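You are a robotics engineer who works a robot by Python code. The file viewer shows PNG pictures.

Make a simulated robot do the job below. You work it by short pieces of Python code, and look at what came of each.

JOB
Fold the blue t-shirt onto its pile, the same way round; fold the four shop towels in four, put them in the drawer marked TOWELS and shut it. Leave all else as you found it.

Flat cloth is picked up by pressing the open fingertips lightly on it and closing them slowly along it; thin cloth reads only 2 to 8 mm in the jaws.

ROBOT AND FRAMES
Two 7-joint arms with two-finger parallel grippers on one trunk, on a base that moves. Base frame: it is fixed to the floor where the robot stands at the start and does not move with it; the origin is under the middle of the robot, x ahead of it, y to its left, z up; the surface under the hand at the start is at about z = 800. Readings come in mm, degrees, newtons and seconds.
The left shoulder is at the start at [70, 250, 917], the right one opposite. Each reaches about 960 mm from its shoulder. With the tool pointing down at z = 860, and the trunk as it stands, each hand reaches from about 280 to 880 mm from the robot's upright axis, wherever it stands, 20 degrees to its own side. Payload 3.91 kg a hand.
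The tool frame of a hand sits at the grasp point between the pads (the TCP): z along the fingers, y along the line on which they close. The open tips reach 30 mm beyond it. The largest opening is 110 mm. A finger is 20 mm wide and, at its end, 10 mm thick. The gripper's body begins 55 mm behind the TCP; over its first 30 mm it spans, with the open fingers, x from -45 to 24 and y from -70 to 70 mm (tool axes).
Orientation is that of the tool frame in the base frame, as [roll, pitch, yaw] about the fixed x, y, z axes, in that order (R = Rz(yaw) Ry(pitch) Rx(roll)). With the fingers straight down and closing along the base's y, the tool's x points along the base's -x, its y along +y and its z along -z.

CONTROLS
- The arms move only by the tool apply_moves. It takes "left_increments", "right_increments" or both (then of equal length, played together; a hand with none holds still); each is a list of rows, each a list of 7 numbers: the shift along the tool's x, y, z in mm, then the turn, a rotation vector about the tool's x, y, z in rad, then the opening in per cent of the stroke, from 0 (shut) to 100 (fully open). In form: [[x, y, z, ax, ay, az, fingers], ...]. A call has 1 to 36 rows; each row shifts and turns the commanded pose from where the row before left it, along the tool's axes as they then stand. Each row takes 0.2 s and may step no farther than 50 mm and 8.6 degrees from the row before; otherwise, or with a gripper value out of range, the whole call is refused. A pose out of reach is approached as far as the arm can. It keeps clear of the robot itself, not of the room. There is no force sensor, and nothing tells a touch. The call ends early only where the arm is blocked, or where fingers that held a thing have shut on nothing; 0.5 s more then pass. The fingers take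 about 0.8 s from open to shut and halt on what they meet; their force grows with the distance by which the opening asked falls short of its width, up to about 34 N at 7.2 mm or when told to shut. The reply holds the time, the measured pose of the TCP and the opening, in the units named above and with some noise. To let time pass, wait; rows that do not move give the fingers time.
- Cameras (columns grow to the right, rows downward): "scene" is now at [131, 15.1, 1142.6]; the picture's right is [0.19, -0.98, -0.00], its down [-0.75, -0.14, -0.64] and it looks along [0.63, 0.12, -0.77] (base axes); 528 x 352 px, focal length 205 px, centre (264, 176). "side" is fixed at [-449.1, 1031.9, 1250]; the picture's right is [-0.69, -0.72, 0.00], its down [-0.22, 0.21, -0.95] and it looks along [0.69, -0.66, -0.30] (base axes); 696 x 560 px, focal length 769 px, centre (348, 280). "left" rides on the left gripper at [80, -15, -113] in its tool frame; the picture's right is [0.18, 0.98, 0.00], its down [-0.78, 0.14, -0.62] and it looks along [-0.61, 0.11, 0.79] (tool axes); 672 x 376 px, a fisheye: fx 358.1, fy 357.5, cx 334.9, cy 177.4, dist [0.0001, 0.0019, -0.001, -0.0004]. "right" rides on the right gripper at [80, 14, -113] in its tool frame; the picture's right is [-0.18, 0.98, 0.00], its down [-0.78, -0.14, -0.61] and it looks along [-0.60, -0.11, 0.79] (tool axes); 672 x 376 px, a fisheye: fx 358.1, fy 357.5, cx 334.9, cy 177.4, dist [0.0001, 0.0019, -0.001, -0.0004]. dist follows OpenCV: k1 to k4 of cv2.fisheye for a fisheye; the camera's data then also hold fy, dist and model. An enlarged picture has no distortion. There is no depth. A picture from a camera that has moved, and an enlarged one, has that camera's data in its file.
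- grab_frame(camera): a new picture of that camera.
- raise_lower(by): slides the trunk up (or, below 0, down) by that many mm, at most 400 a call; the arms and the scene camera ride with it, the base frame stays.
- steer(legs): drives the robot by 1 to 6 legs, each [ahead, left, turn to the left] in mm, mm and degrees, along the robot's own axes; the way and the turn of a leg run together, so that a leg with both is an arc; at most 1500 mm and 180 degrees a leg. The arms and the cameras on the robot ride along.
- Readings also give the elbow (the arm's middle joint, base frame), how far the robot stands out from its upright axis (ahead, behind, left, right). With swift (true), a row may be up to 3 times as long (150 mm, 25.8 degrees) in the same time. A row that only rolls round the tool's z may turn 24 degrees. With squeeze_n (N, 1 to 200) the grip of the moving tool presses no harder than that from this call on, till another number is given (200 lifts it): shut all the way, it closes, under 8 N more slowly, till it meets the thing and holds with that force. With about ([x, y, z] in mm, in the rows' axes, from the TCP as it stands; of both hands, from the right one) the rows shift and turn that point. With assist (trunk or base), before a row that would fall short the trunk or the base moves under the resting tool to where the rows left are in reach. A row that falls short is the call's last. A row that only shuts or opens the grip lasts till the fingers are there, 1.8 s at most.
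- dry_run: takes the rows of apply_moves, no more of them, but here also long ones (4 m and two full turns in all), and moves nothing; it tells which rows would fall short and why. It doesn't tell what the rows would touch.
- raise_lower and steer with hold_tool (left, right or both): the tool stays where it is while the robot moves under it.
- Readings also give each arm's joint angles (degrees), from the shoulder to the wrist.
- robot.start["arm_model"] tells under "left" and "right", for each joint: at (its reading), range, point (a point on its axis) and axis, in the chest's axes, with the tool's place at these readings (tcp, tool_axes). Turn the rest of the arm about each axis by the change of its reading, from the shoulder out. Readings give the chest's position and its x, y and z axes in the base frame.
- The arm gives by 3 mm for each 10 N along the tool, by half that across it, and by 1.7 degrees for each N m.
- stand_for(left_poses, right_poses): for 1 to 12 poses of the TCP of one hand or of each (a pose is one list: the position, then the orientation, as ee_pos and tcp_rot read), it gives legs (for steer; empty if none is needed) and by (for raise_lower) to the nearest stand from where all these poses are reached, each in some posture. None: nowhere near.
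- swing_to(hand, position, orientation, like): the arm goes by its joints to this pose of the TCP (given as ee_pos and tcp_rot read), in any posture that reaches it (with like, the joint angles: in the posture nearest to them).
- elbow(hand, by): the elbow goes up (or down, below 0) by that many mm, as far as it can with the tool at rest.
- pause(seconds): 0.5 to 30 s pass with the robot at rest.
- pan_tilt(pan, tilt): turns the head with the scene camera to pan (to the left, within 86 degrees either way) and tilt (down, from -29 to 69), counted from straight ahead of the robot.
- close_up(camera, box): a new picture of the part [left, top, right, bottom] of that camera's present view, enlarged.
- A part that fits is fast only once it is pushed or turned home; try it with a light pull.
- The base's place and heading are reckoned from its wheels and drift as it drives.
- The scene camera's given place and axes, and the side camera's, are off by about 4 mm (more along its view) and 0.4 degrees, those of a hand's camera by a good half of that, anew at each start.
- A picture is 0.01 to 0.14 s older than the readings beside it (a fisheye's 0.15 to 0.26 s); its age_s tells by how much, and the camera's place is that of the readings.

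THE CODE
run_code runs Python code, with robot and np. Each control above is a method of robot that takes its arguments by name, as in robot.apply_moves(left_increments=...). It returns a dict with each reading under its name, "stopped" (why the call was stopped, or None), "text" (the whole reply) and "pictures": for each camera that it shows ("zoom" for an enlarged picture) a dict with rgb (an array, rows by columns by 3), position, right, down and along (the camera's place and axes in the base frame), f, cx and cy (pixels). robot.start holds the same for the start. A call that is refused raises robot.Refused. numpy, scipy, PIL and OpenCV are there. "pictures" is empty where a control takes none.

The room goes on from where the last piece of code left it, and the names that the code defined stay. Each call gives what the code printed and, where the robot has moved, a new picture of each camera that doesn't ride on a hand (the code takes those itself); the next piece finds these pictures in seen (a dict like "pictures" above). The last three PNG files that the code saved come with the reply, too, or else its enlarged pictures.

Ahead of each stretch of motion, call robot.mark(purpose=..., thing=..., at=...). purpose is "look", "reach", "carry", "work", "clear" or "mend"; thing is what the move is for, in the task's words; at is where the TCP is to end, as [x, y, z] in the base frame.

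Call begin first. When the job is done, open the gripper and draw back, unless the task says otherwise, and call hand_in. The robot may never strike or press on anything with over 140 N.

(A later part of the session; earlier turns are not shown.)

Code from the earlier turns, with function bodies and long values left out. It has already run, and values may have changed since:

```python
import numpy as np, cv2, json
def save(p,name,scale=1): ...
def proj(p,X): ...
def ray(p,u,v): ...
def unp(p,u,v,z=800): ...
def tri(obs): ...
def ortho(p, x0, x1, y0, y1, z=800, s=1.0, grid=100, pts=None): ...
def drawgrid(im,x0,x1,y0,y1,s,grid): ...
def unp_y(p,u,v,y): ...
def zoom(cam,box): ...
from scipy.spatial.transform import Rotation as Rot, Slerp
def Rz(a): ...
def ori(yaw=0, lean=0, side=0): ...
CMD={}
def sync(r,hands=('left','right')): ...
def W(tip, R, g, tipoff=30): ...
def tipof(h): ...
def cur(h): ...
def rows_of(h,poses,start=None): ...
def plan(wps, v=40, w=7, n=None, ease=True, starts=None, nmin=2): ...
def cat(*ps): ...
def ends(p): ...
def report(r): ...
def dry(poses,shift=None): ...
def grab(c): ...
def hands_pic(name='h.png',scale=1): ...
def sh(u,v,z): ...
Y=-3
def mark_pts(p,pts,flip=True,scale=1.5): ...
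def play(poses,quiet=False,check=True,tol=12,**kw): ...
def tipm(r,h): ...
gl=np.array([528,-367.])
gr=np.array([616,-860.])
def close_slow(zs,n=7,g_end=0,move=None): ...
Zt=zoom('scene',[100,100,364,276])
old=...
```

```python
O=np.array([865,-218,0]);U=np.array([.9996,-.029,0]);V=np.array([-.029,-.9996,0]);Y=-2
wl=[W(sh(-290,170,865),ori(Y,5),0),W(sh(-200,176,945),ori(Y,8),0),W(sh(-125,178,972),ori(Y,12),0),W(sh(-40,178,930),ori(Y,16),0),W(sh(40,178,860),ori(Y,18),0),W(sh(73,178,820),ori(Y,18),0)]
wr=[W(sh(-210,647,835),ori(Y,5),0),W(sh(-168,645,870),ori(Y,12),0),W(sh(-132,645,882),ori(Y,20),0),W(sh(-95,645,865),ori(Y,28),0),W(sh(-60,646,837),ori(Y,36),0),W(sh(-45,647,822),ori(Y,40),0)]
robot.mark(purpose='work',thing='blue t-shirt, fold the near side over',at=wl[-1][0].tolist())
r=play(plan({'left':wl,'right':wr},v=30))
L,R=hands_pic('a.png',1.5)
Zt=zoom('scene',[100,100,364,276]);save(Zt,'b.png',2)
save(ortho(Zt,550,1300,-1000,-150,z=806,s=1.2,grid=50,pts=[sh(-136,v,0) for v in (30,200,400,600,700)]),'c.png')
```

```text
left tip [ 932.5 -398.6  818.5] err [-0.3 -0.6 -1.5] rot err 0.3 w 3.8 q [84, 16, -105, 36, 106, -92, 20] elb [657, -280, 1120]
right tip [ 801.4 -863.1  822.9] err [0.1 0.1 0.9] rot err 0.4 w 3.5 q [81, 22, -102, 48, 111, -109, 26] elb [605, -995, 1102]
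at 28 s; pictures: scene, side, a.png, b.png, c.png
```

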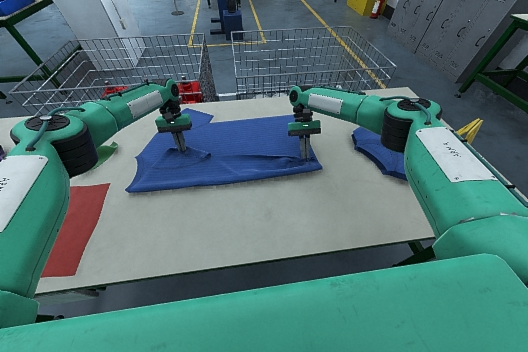

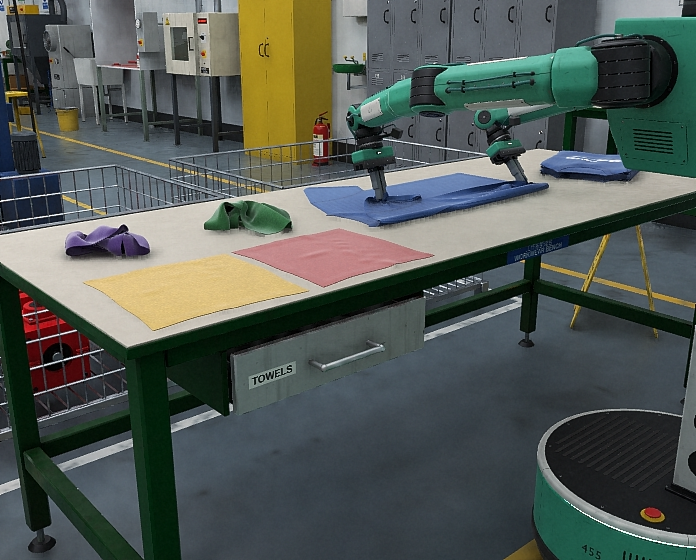

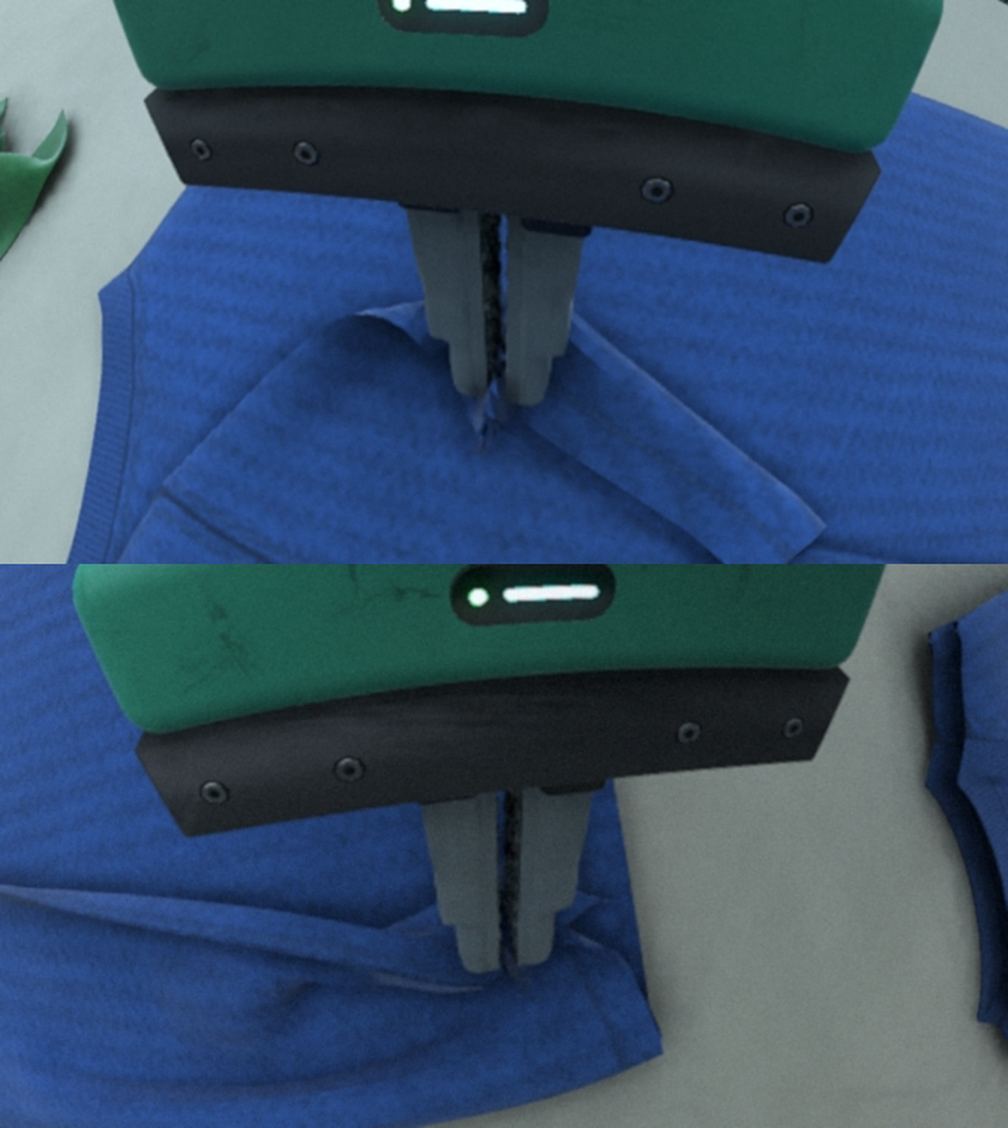

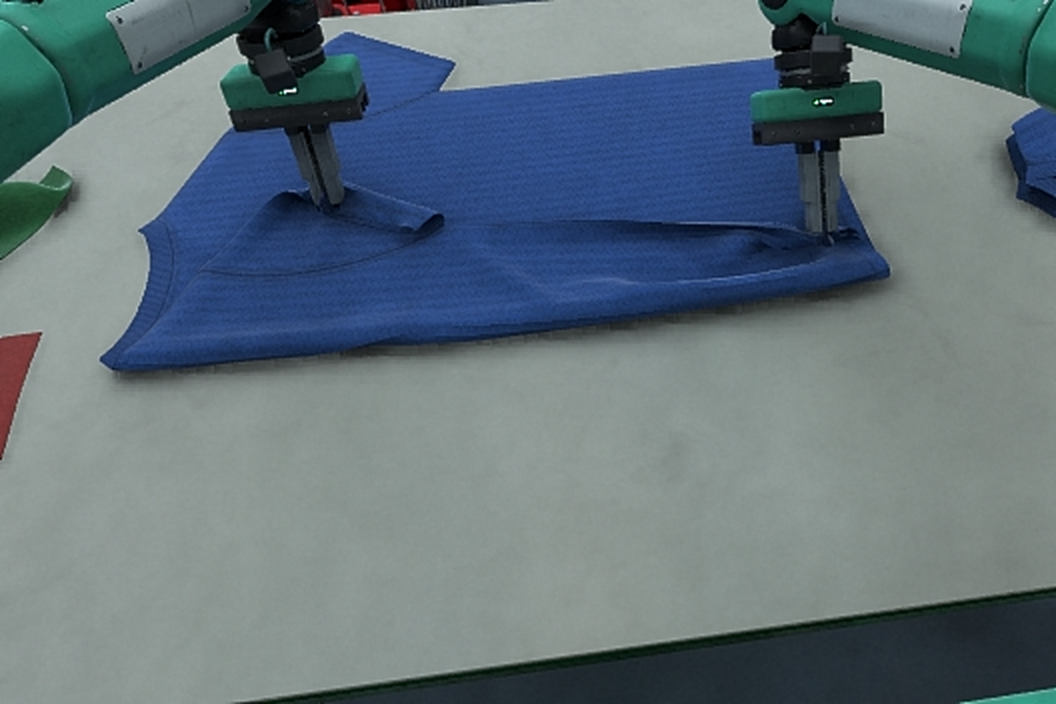

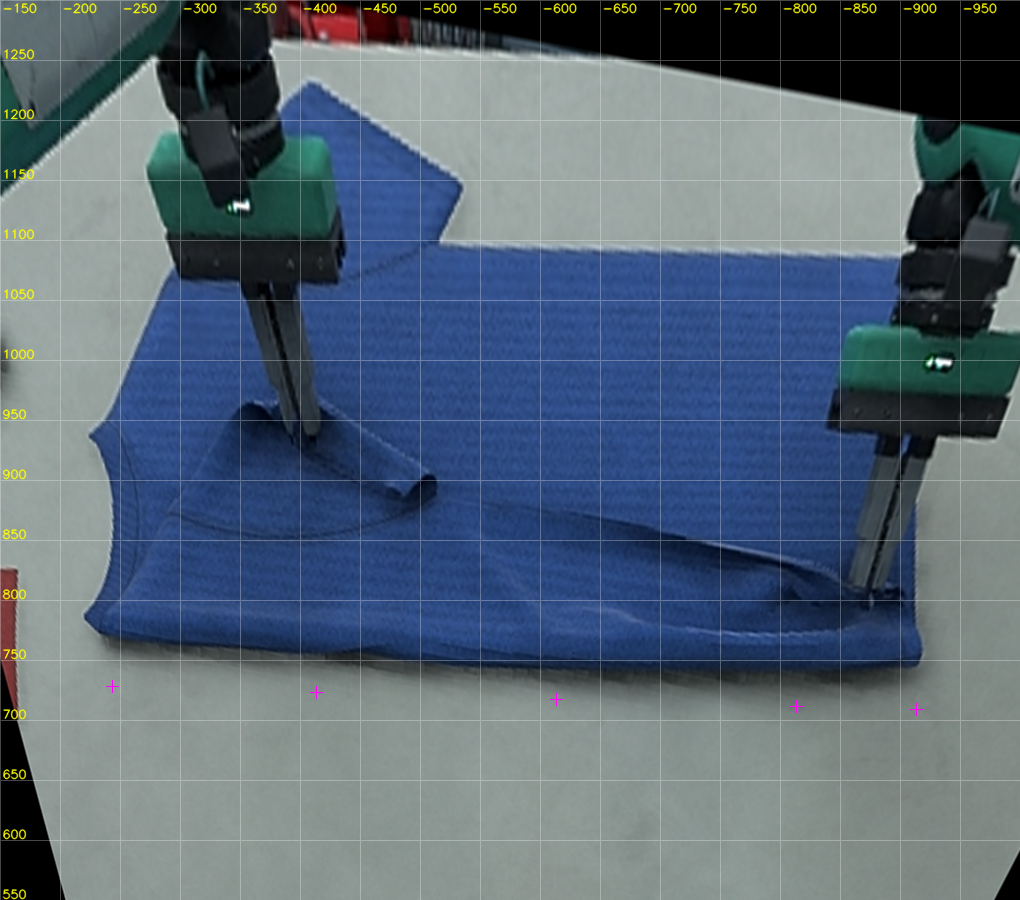

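```python
wl=[W(sh(10,178,885),ori(Y,20),0),W(sh(-80,178,950),ori(Y,24),0),W(sh(-125,178,965),ori(Y,28),0),W(sh(-70,178,905),ori(Y,33),0),W(sh(-5,178,835),ori(Y,36),0)]
wr=[W(sh(-80,647,852),ori(Y,40),0),W(sh(-130,647,872),ori(Y,40),0),W(sh(-155,647,868),ori(Y,42),0),W(sh(-125,647,858),ori(Y,44),0),W(sh(-88,647,838),ori(Y,45),0)]
robot.mark(purpose='mend',thing='blue t-shirt, lay the near flap at the right width',at=wl[-1][0].tolist())
r=play(plan({'left':wl,'right':wr},v=30))
L,R=hands_pic('a.png',1.5)
Zt=zoom('scene',[100,100,364,276]);save(zoom('side',[320,130,580,260]),'b.png',1.5)
save(ortho(Zt,550,1300,-1000,-150,z=808,s=1.2,grid=50,pts=[sh(-136,v,0) for v in (30,200,400,600,700)]),'c.png')
```

```text
left tip [ 853.6 -396.2  833.3] err [-1.2 -0.5 -1.8] rot err 0.2 w 3.8 q [84, 19, -107, 43, 115, -106, 24] elb [653, -259, 1121]
right tip [ 758.3 -861.6  838. ] err [-0.1  0.6  0.1] rot err 0.4 w 3.5 q [84, 26, -107, 59, 118, -109, 32] elb [595, -1024, 1120]
at 32 s; pictures: scene, side, a.png, b.png, c.png
```

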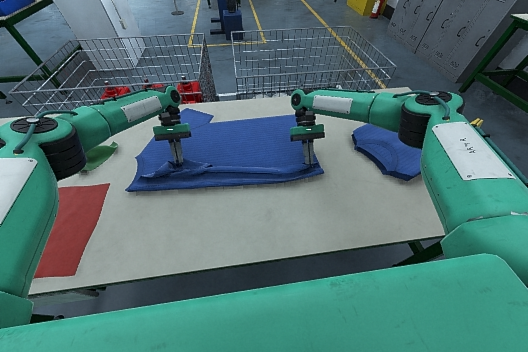

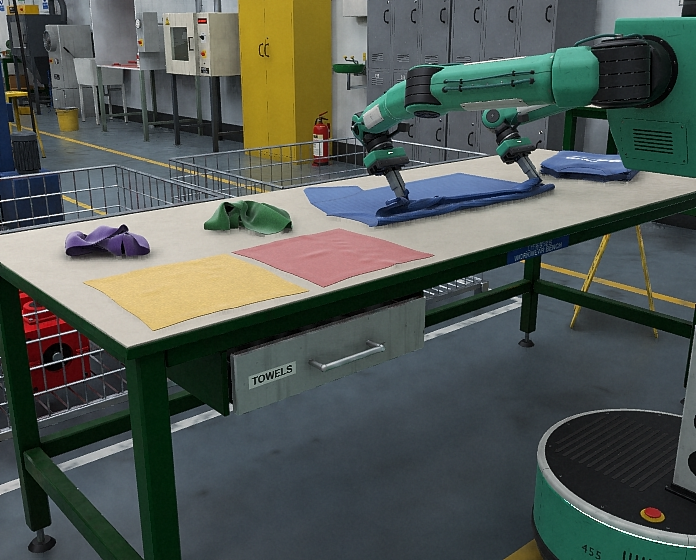

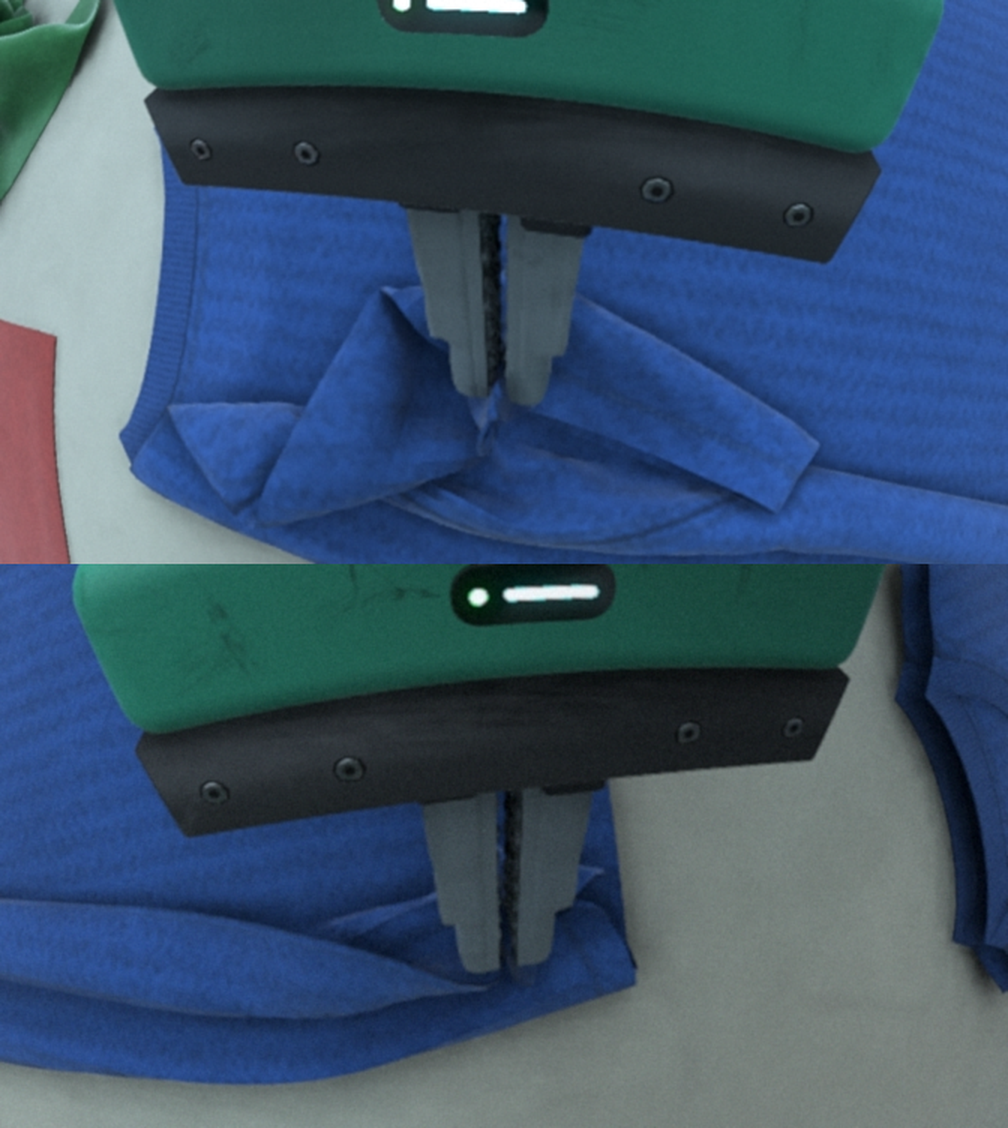

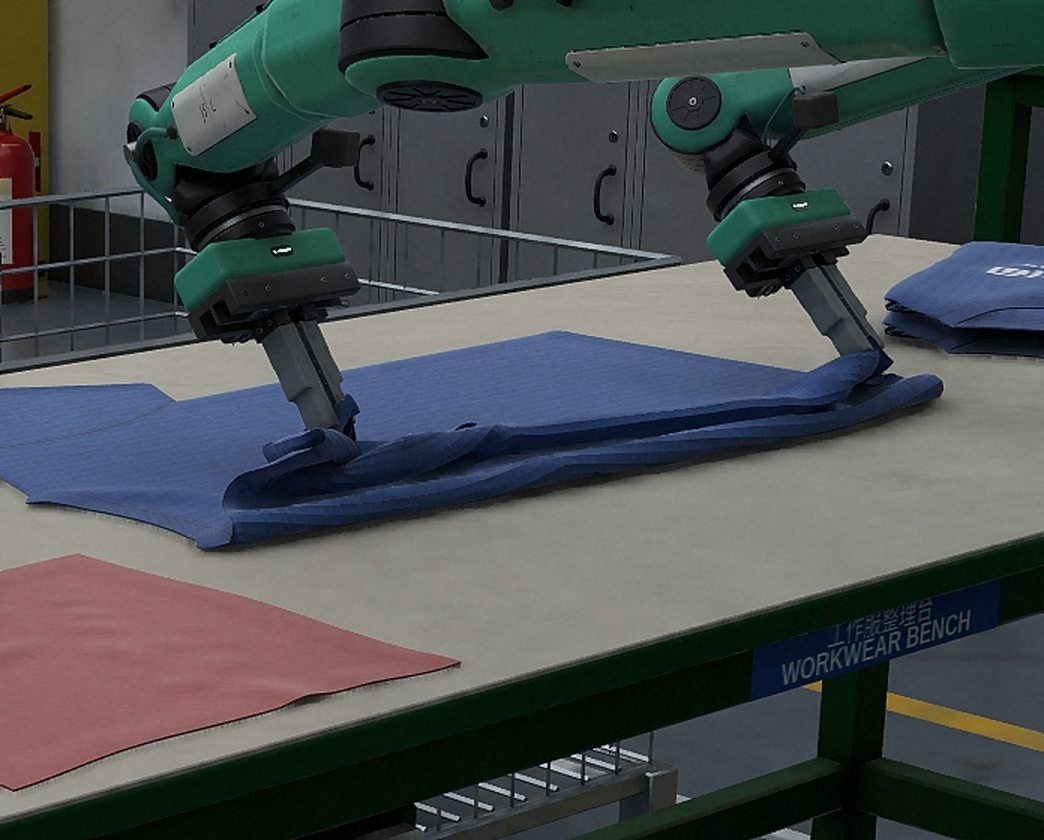

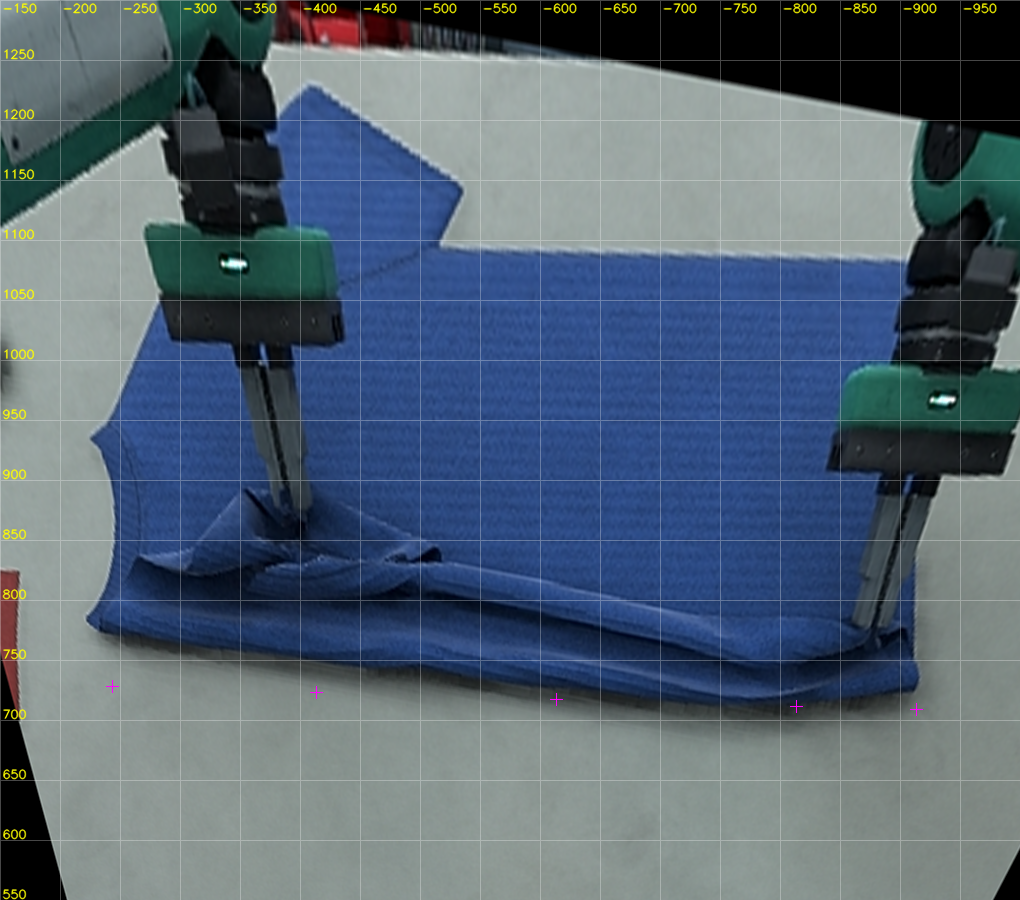

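```python
wl=[W(sh(-50,178,930),ori(Y,38),0),W(sh(-115,180,1030),ori(Y,42),0),W(sh(-155,180,1018),ori(Y,42),0),W(sh(-180,180,990),ori(Y,42),0)]
wr=[W(sh(-105,647,865),ori(Y,45),0),W(sh(-130,647,900),ori(Y,45),0),W(sh(-150,647,898),ori(Y,45),0),W(sh(-165,647,888),ori(Y,45),0)]
robot.mark(purpose='mend',thing='blue t-shirt, raise the near flap straight',at=wl[-1][0].tolist())
r=play(plan({'left':wl,'right':wr},v=30))
L,R=hands_pic('a.png',1.5)
Zt=zoom('scene',[100,100,364,276]);save(zoom('side',[320,110,580,260]),'b.png',1.5)
save(ortho(Zt,550,1300,-1000,-150,z=805,s=1.2,grid=50,pts=[sh(-136,v,0) for v in (30,200,400,600,700)]),'c.png')
```

```text
left tip [ 679.4 -393.5  989.5] err [-0.5 -0.8 -0.5] rot err 0.1 w 3.8 q [105, 40, -113, 93, 133, -103, 50] elb [588, -124, 1242]
right tip [ 681.7 -859.5  887.9] err [ 0.4  0.3 -0.1] rot err 0.3 w 3.5 q [91, 36, -110, 82, 124, -104, 43] elb [560, -1087, 1164]
at 35 s; pictures: scene, side, a.png, b.png, c.png
```

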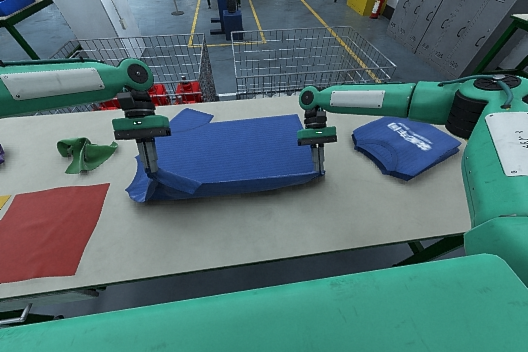

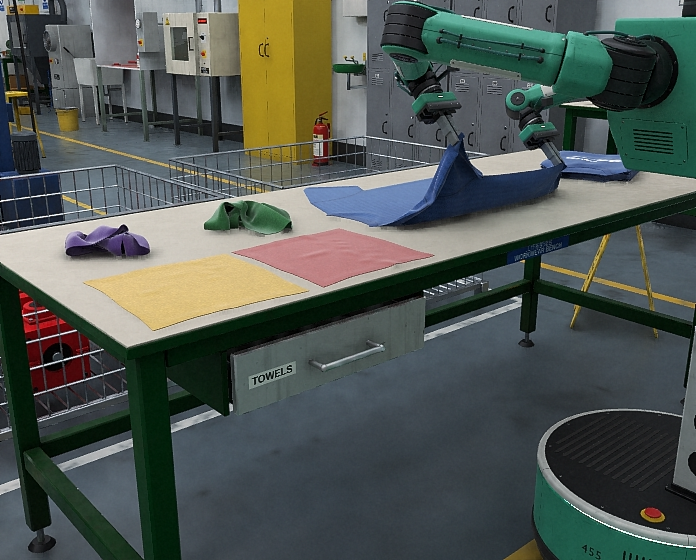

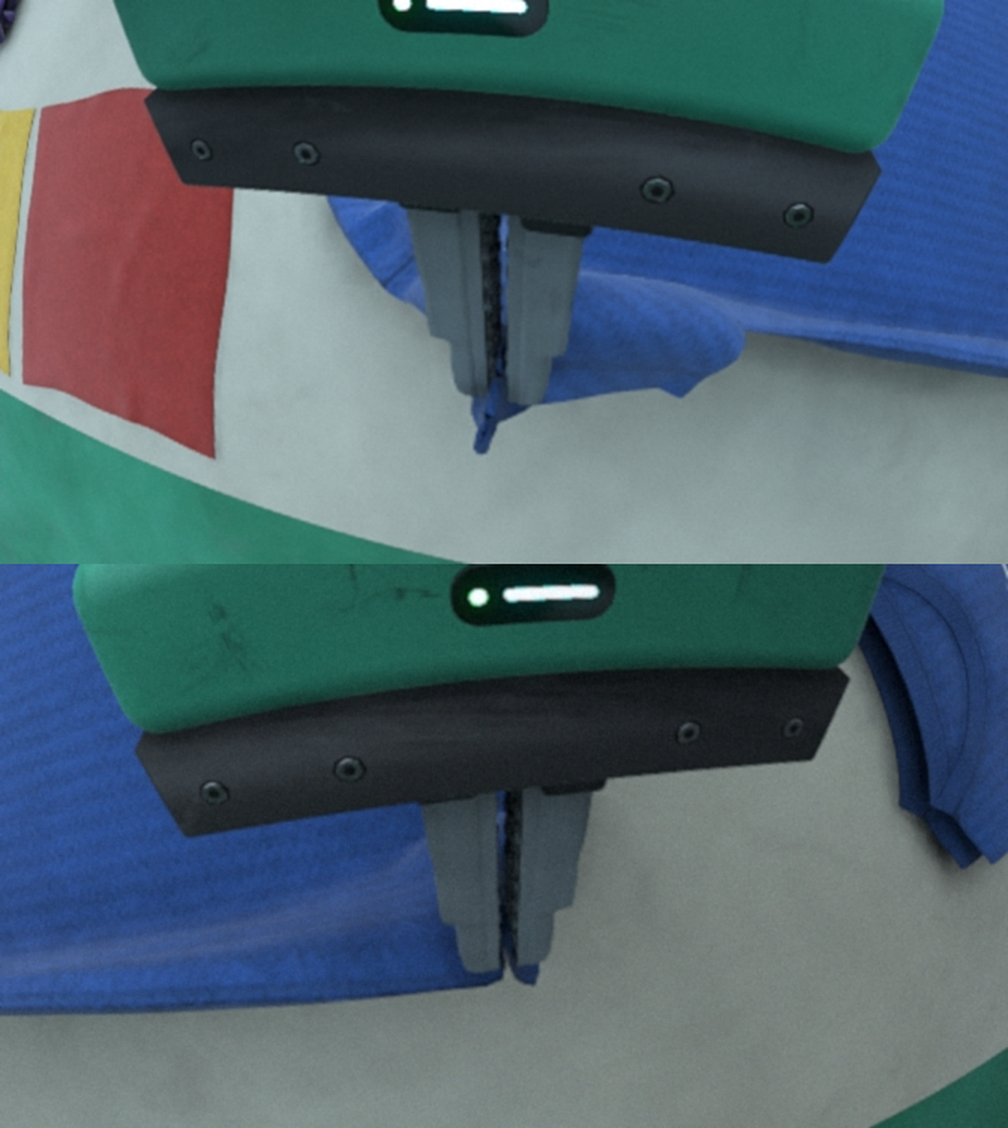

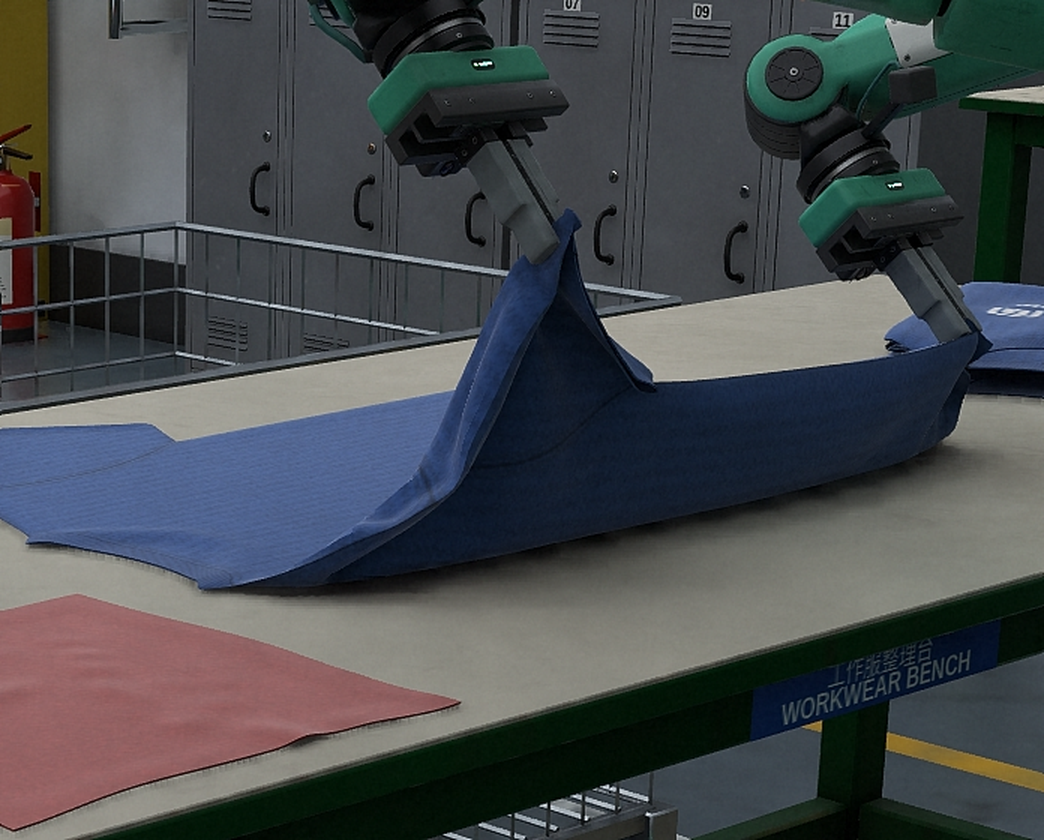

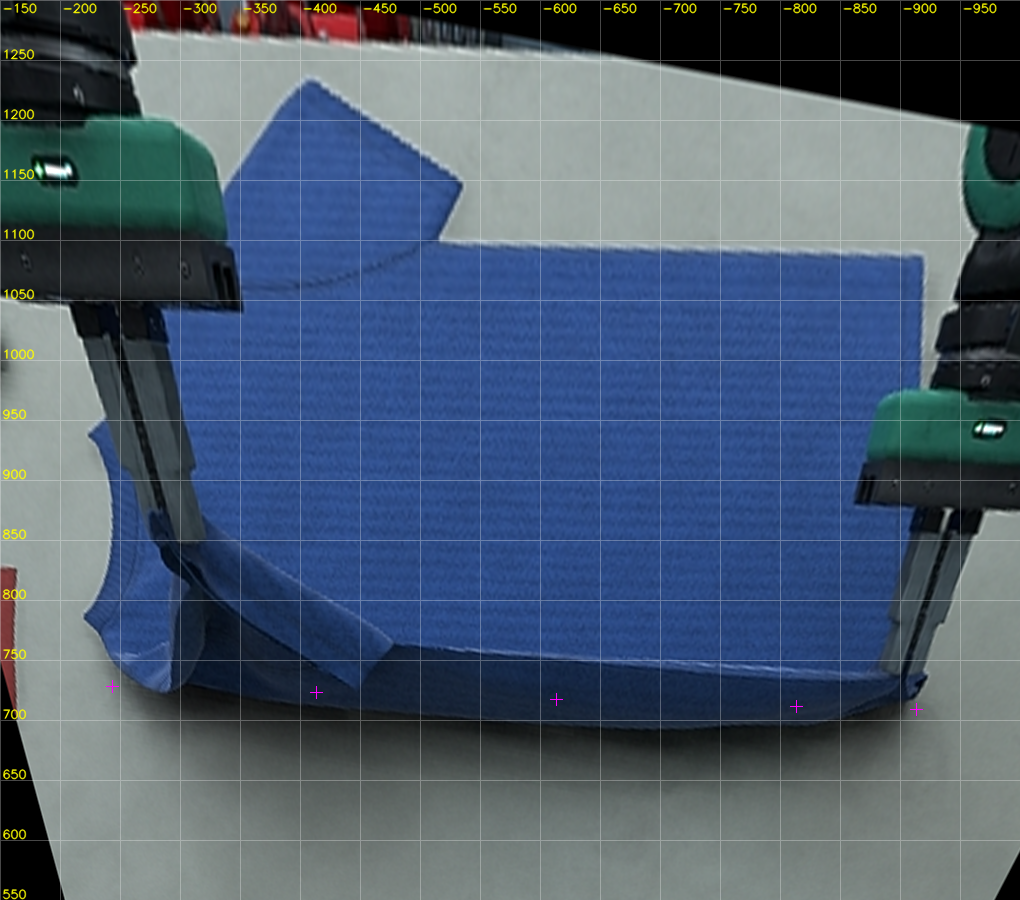

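```python
robot.mark(purpose='work',thing='blue t-shirt, fold the near side over',at=CMD['left']['p'].tolist())
r=robot.steer(legs=[[235,0,0]],hold_tool='both');report(r);print(r['robot x, y, heading'],r['chest position'])
sync(r)
wl=[W(sh(-150,178,985),ori(Y,48),0),W(sh(-95,176,930),ori(Y,56),0),W(sh(-40,174,872),ori(Y,62),0),W(sh(5,172,835),ori(Y,65),0)]
wr=[W(sh(-152,647,886),ori(Y,50),0),W(sh(-130,647,868),ori(Y,56),0),W(sh(-108,647,850),ori(Y,62),0),W(sh(-85,647,835),ori(Y,65),0)]
pp=plan({'left':wl,'right':wr},v=25);dry(pp)
```

```text
left tip [ 674.  -394.1  989.5] err [-5.7 -1.5 -0.6] rot err 0.4 w 3.8 q [110, 57, -115, 136, 132, -88, 72] elb [735, -49, 1237]
right tip [ 676.8 -860.5  888.1] err [-4.5 -0.7  0.1] rot err 0.4 w 3.5 q [92, 55, -114, 127, 119, -88, 65] elb [696, -1191, 1166]
[407.7, -607.3, -3.0] [414.8, -608.1, 1166.7]
every row is in reach
at 41 s; pictures: scene, side
```

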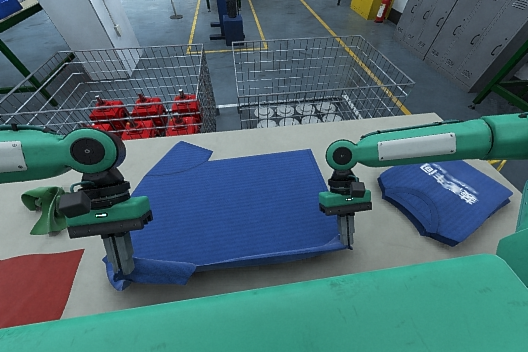

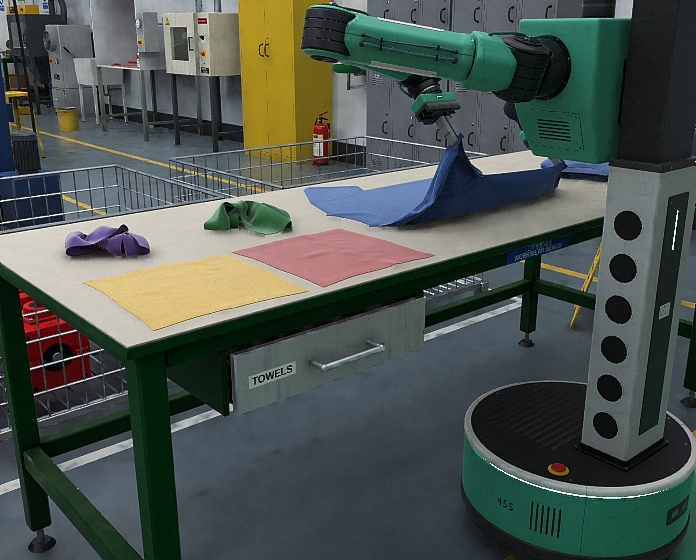

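```python
Zt=zoom('scene',[90,125,390,325]);
save(ortho(Zt,650,1300,-1000,-150,z=805,s=1.2,grid=50,pts=[(1232,-407),(1145,-535),(1099,-515),(1087,-918)]),'a.png')
r=play(pp)
Zt=zoom('scene',[90,125,390,325]);save(zoom('side',[320,130,580,260]),'b.png',1.5)
save(ortho(Zt,650,1300,-1000,-150,z=808,s=1.2,grid=50,pts=[sh(-136,v,0) for v in (30,200,400,600,700)]),'c.png')
```

```text
left tip [ 865.  -390.9  834.4] err [ 0.  -0.8 -0.7] rot err 0.1 w 3.8 q [85, 34, -119, 80, 136, -107, 41] elb [844, -170, 1127]
right tip [ 761.2 -862.5  834.3] err [-0.  -0.3 -0.8] rot err 0.2 w 3.5 q [81, 41, -114, 96, 131, -102, 50] elb [762, -1127, 1111]
at 44 s; pictures: scene, side, a.png, b.png, c.png
```

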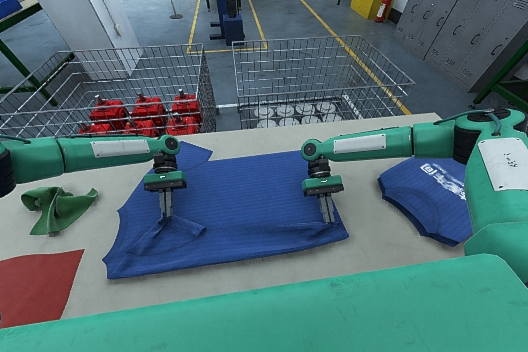

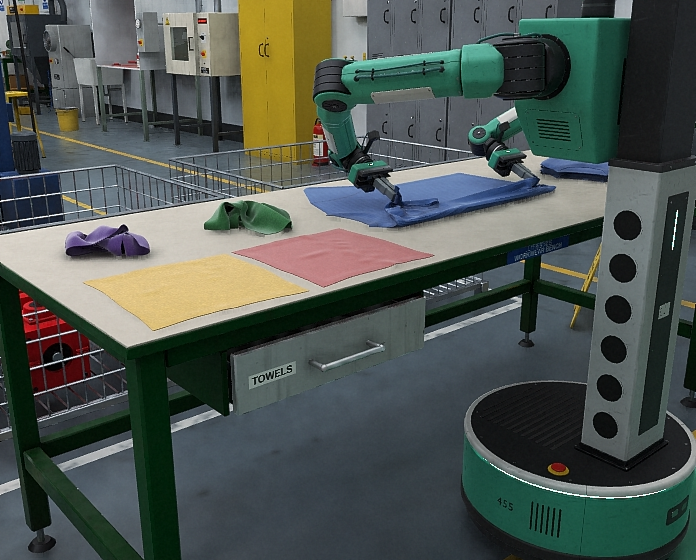

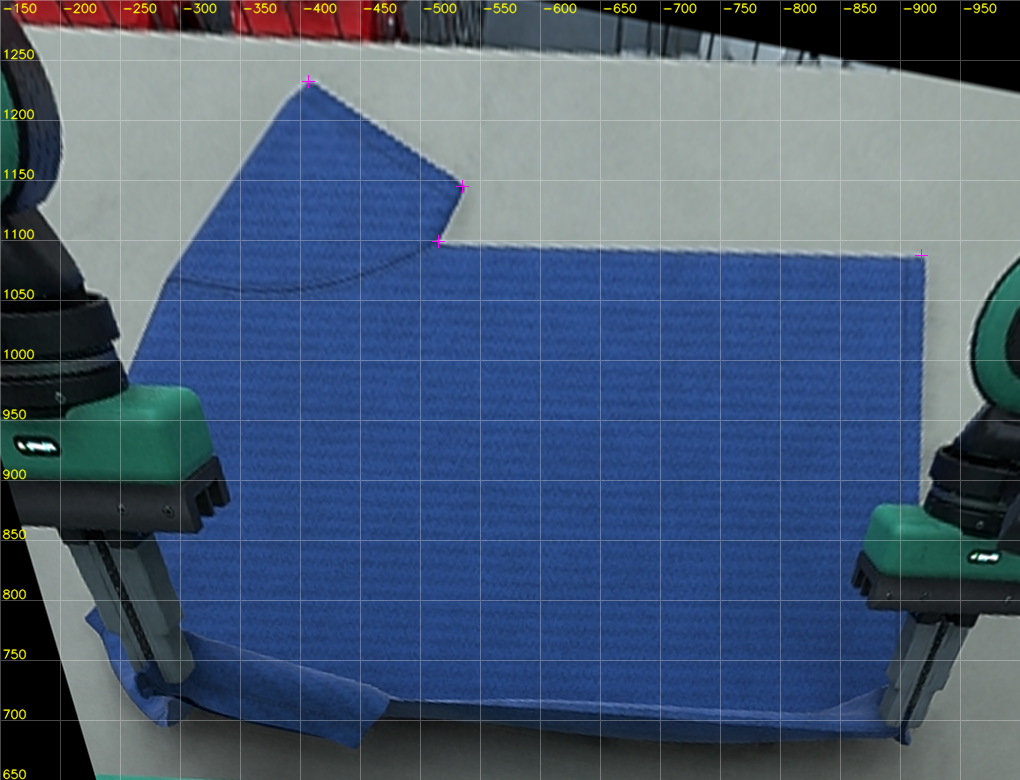

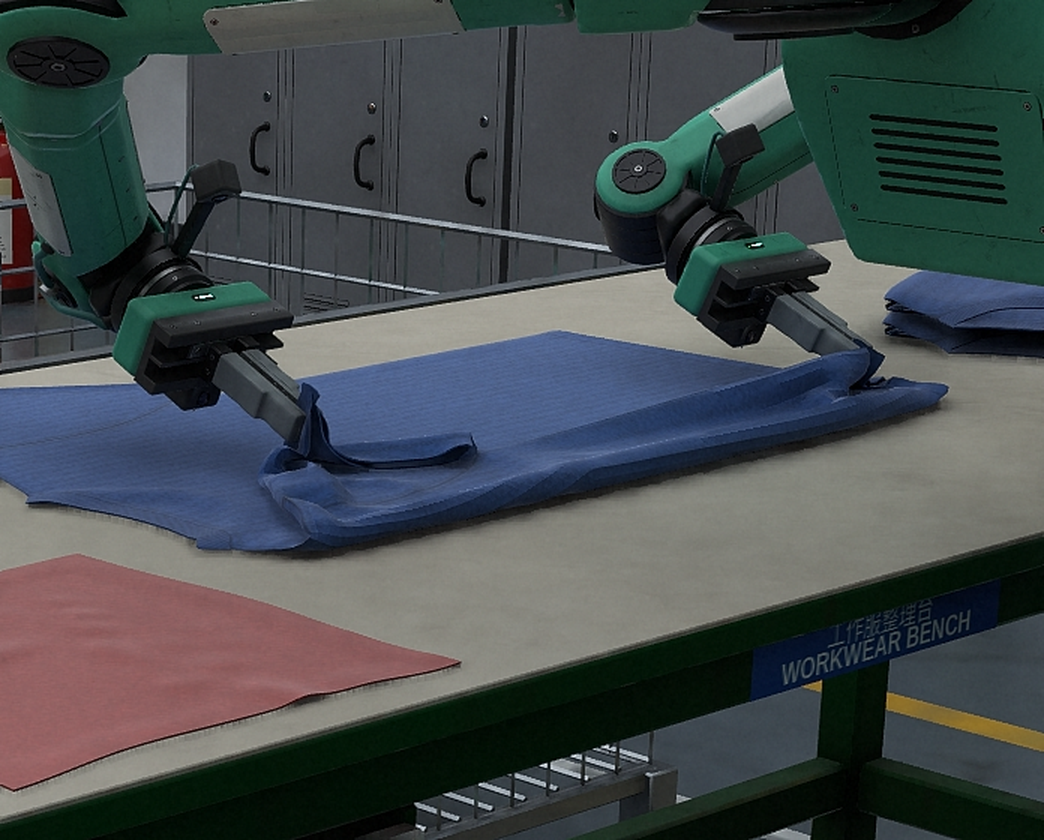

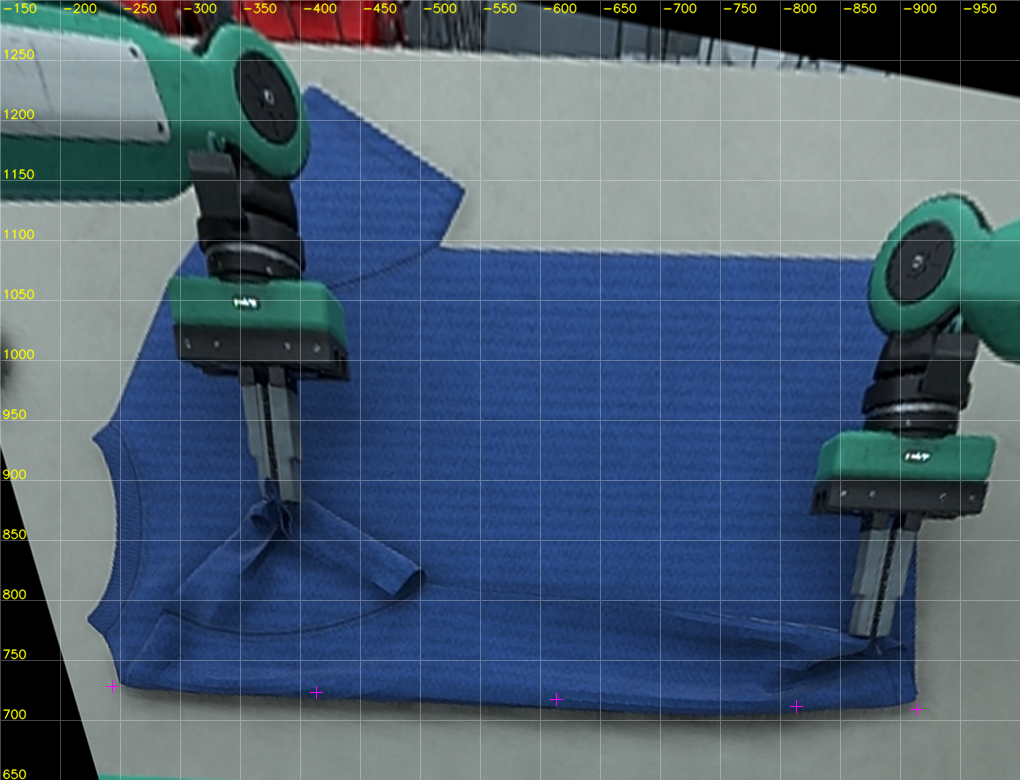

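```python
robot.mark(purpose='clear',thing='blue t-shirt, near flap',at=W(sh(120,172,880),ori(Y,45),40)[0].tolist())
a=plan({'left':[W(sh(12,172,830),ori(Y,65),24)],'right':[W(sh(-80,647,830),ori(Y,65),24)]},n=3,ease=False)
b=plan({'left':[W(sh(50,172,832),ori(Y,62),30),W(sh(130,172,880),ori(Y,45),36)],'right':[W(sh(-42,647,832),ori(Y,62),30),W(sh(50,655,880),ori(Y,45),36)]},v=25,starts=ends(a))
r=play(cat(a,b))
Zt=zoom('scene',[90,125,390,325]);save(zoom('side',[320,130,580,260]),'b.png',1.5)
save(ortho(Zt,650,1300,-1000,-150,z=808,s=1.2,grid=50,pts=[sh(-136,v,0) for v in (30,200,400,600,700)]),'c.png')
```

```text
left tip [ 990.5 -393.6  879.3] err [ 0.5  0.  -0.6] rot err 0.2 w 35.9 q [93, 30, -117, 68, 128, -104, 35] elb [861, -200, 1177]
right tip [ 896.7 -874.4  878.9] err [ 0.7 -0.3 -1.1] rot err 0.1 w 35.1 q [91, 38, -111, 85, 124, -102, 44] elb [784, -1108, 1165]
at 47 s; pictures: scene, side, b.png, c.png
```

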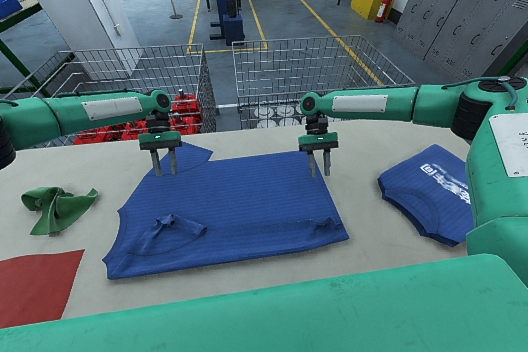

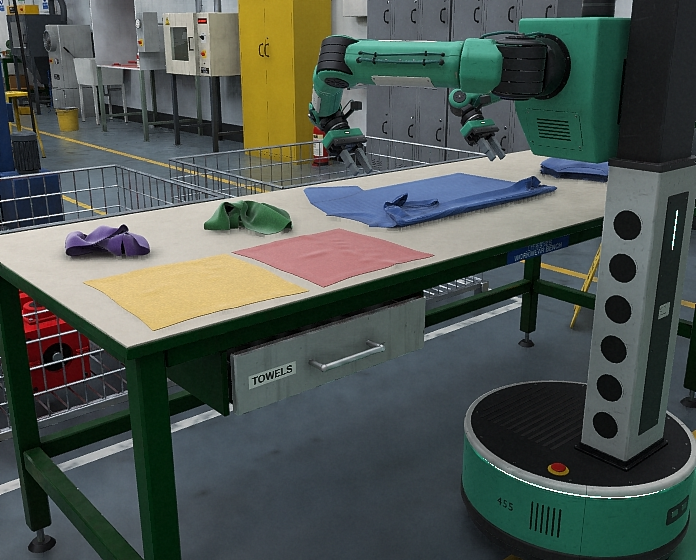

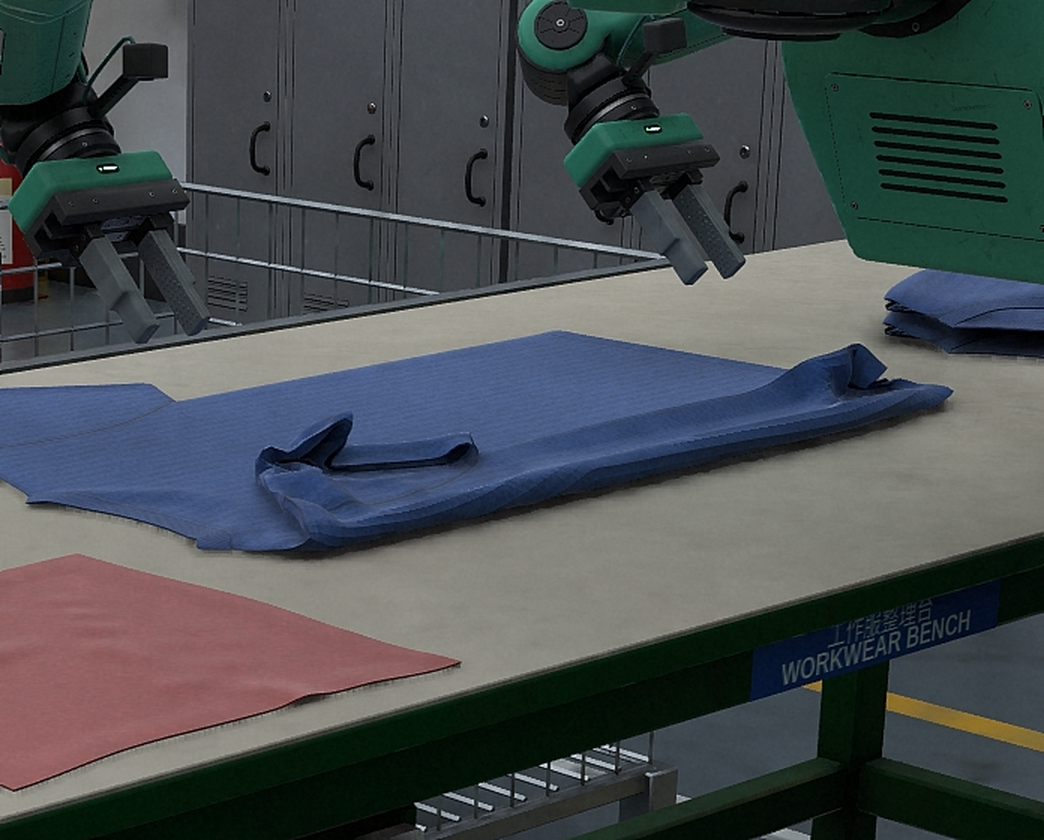

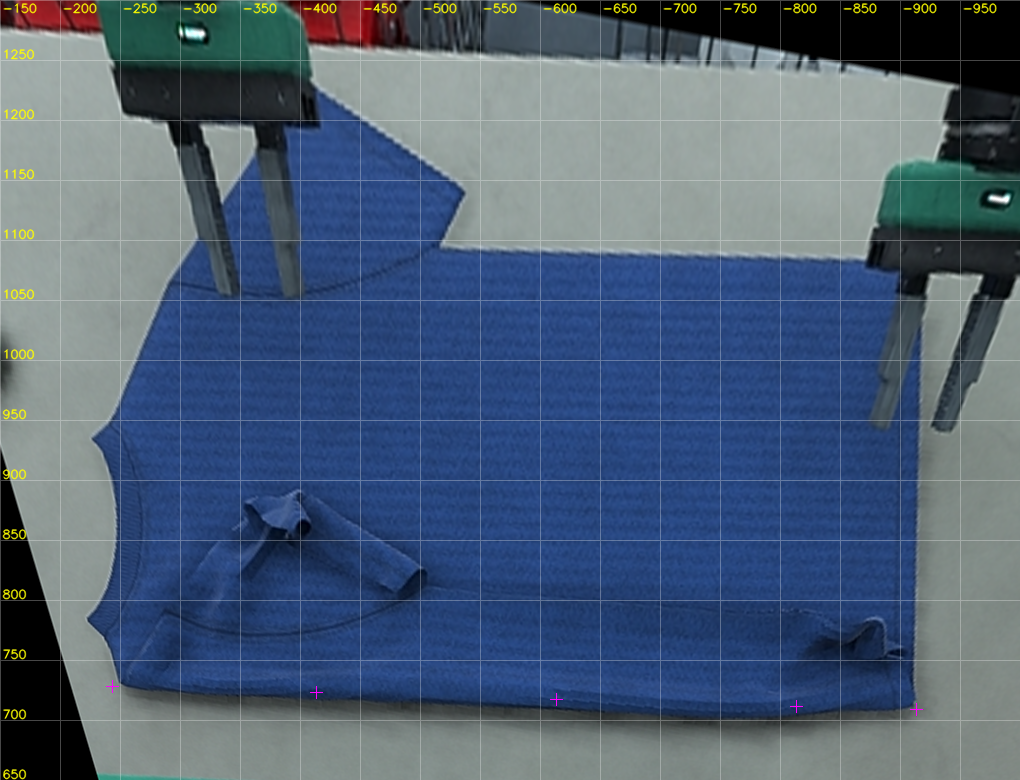

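```python
z1=zoom('scene',[125,195,225,262]);z2=zoom('scene',[275,195,363,254])
save(np.vstack([z1['rgb'],z2['rgb']]),'a.png',1.6)
s1=zoom('side',[360,170,476,240]);s2=zoom('side',[470,150,586,220])
save(np.vstack([s1['rgb'],s2['rgb']]),'b.png',1.2)
L,R=hands_pic('c.png',1.5)
```

```text
at 47 s; pictures: a.png, b.png, c.png
```

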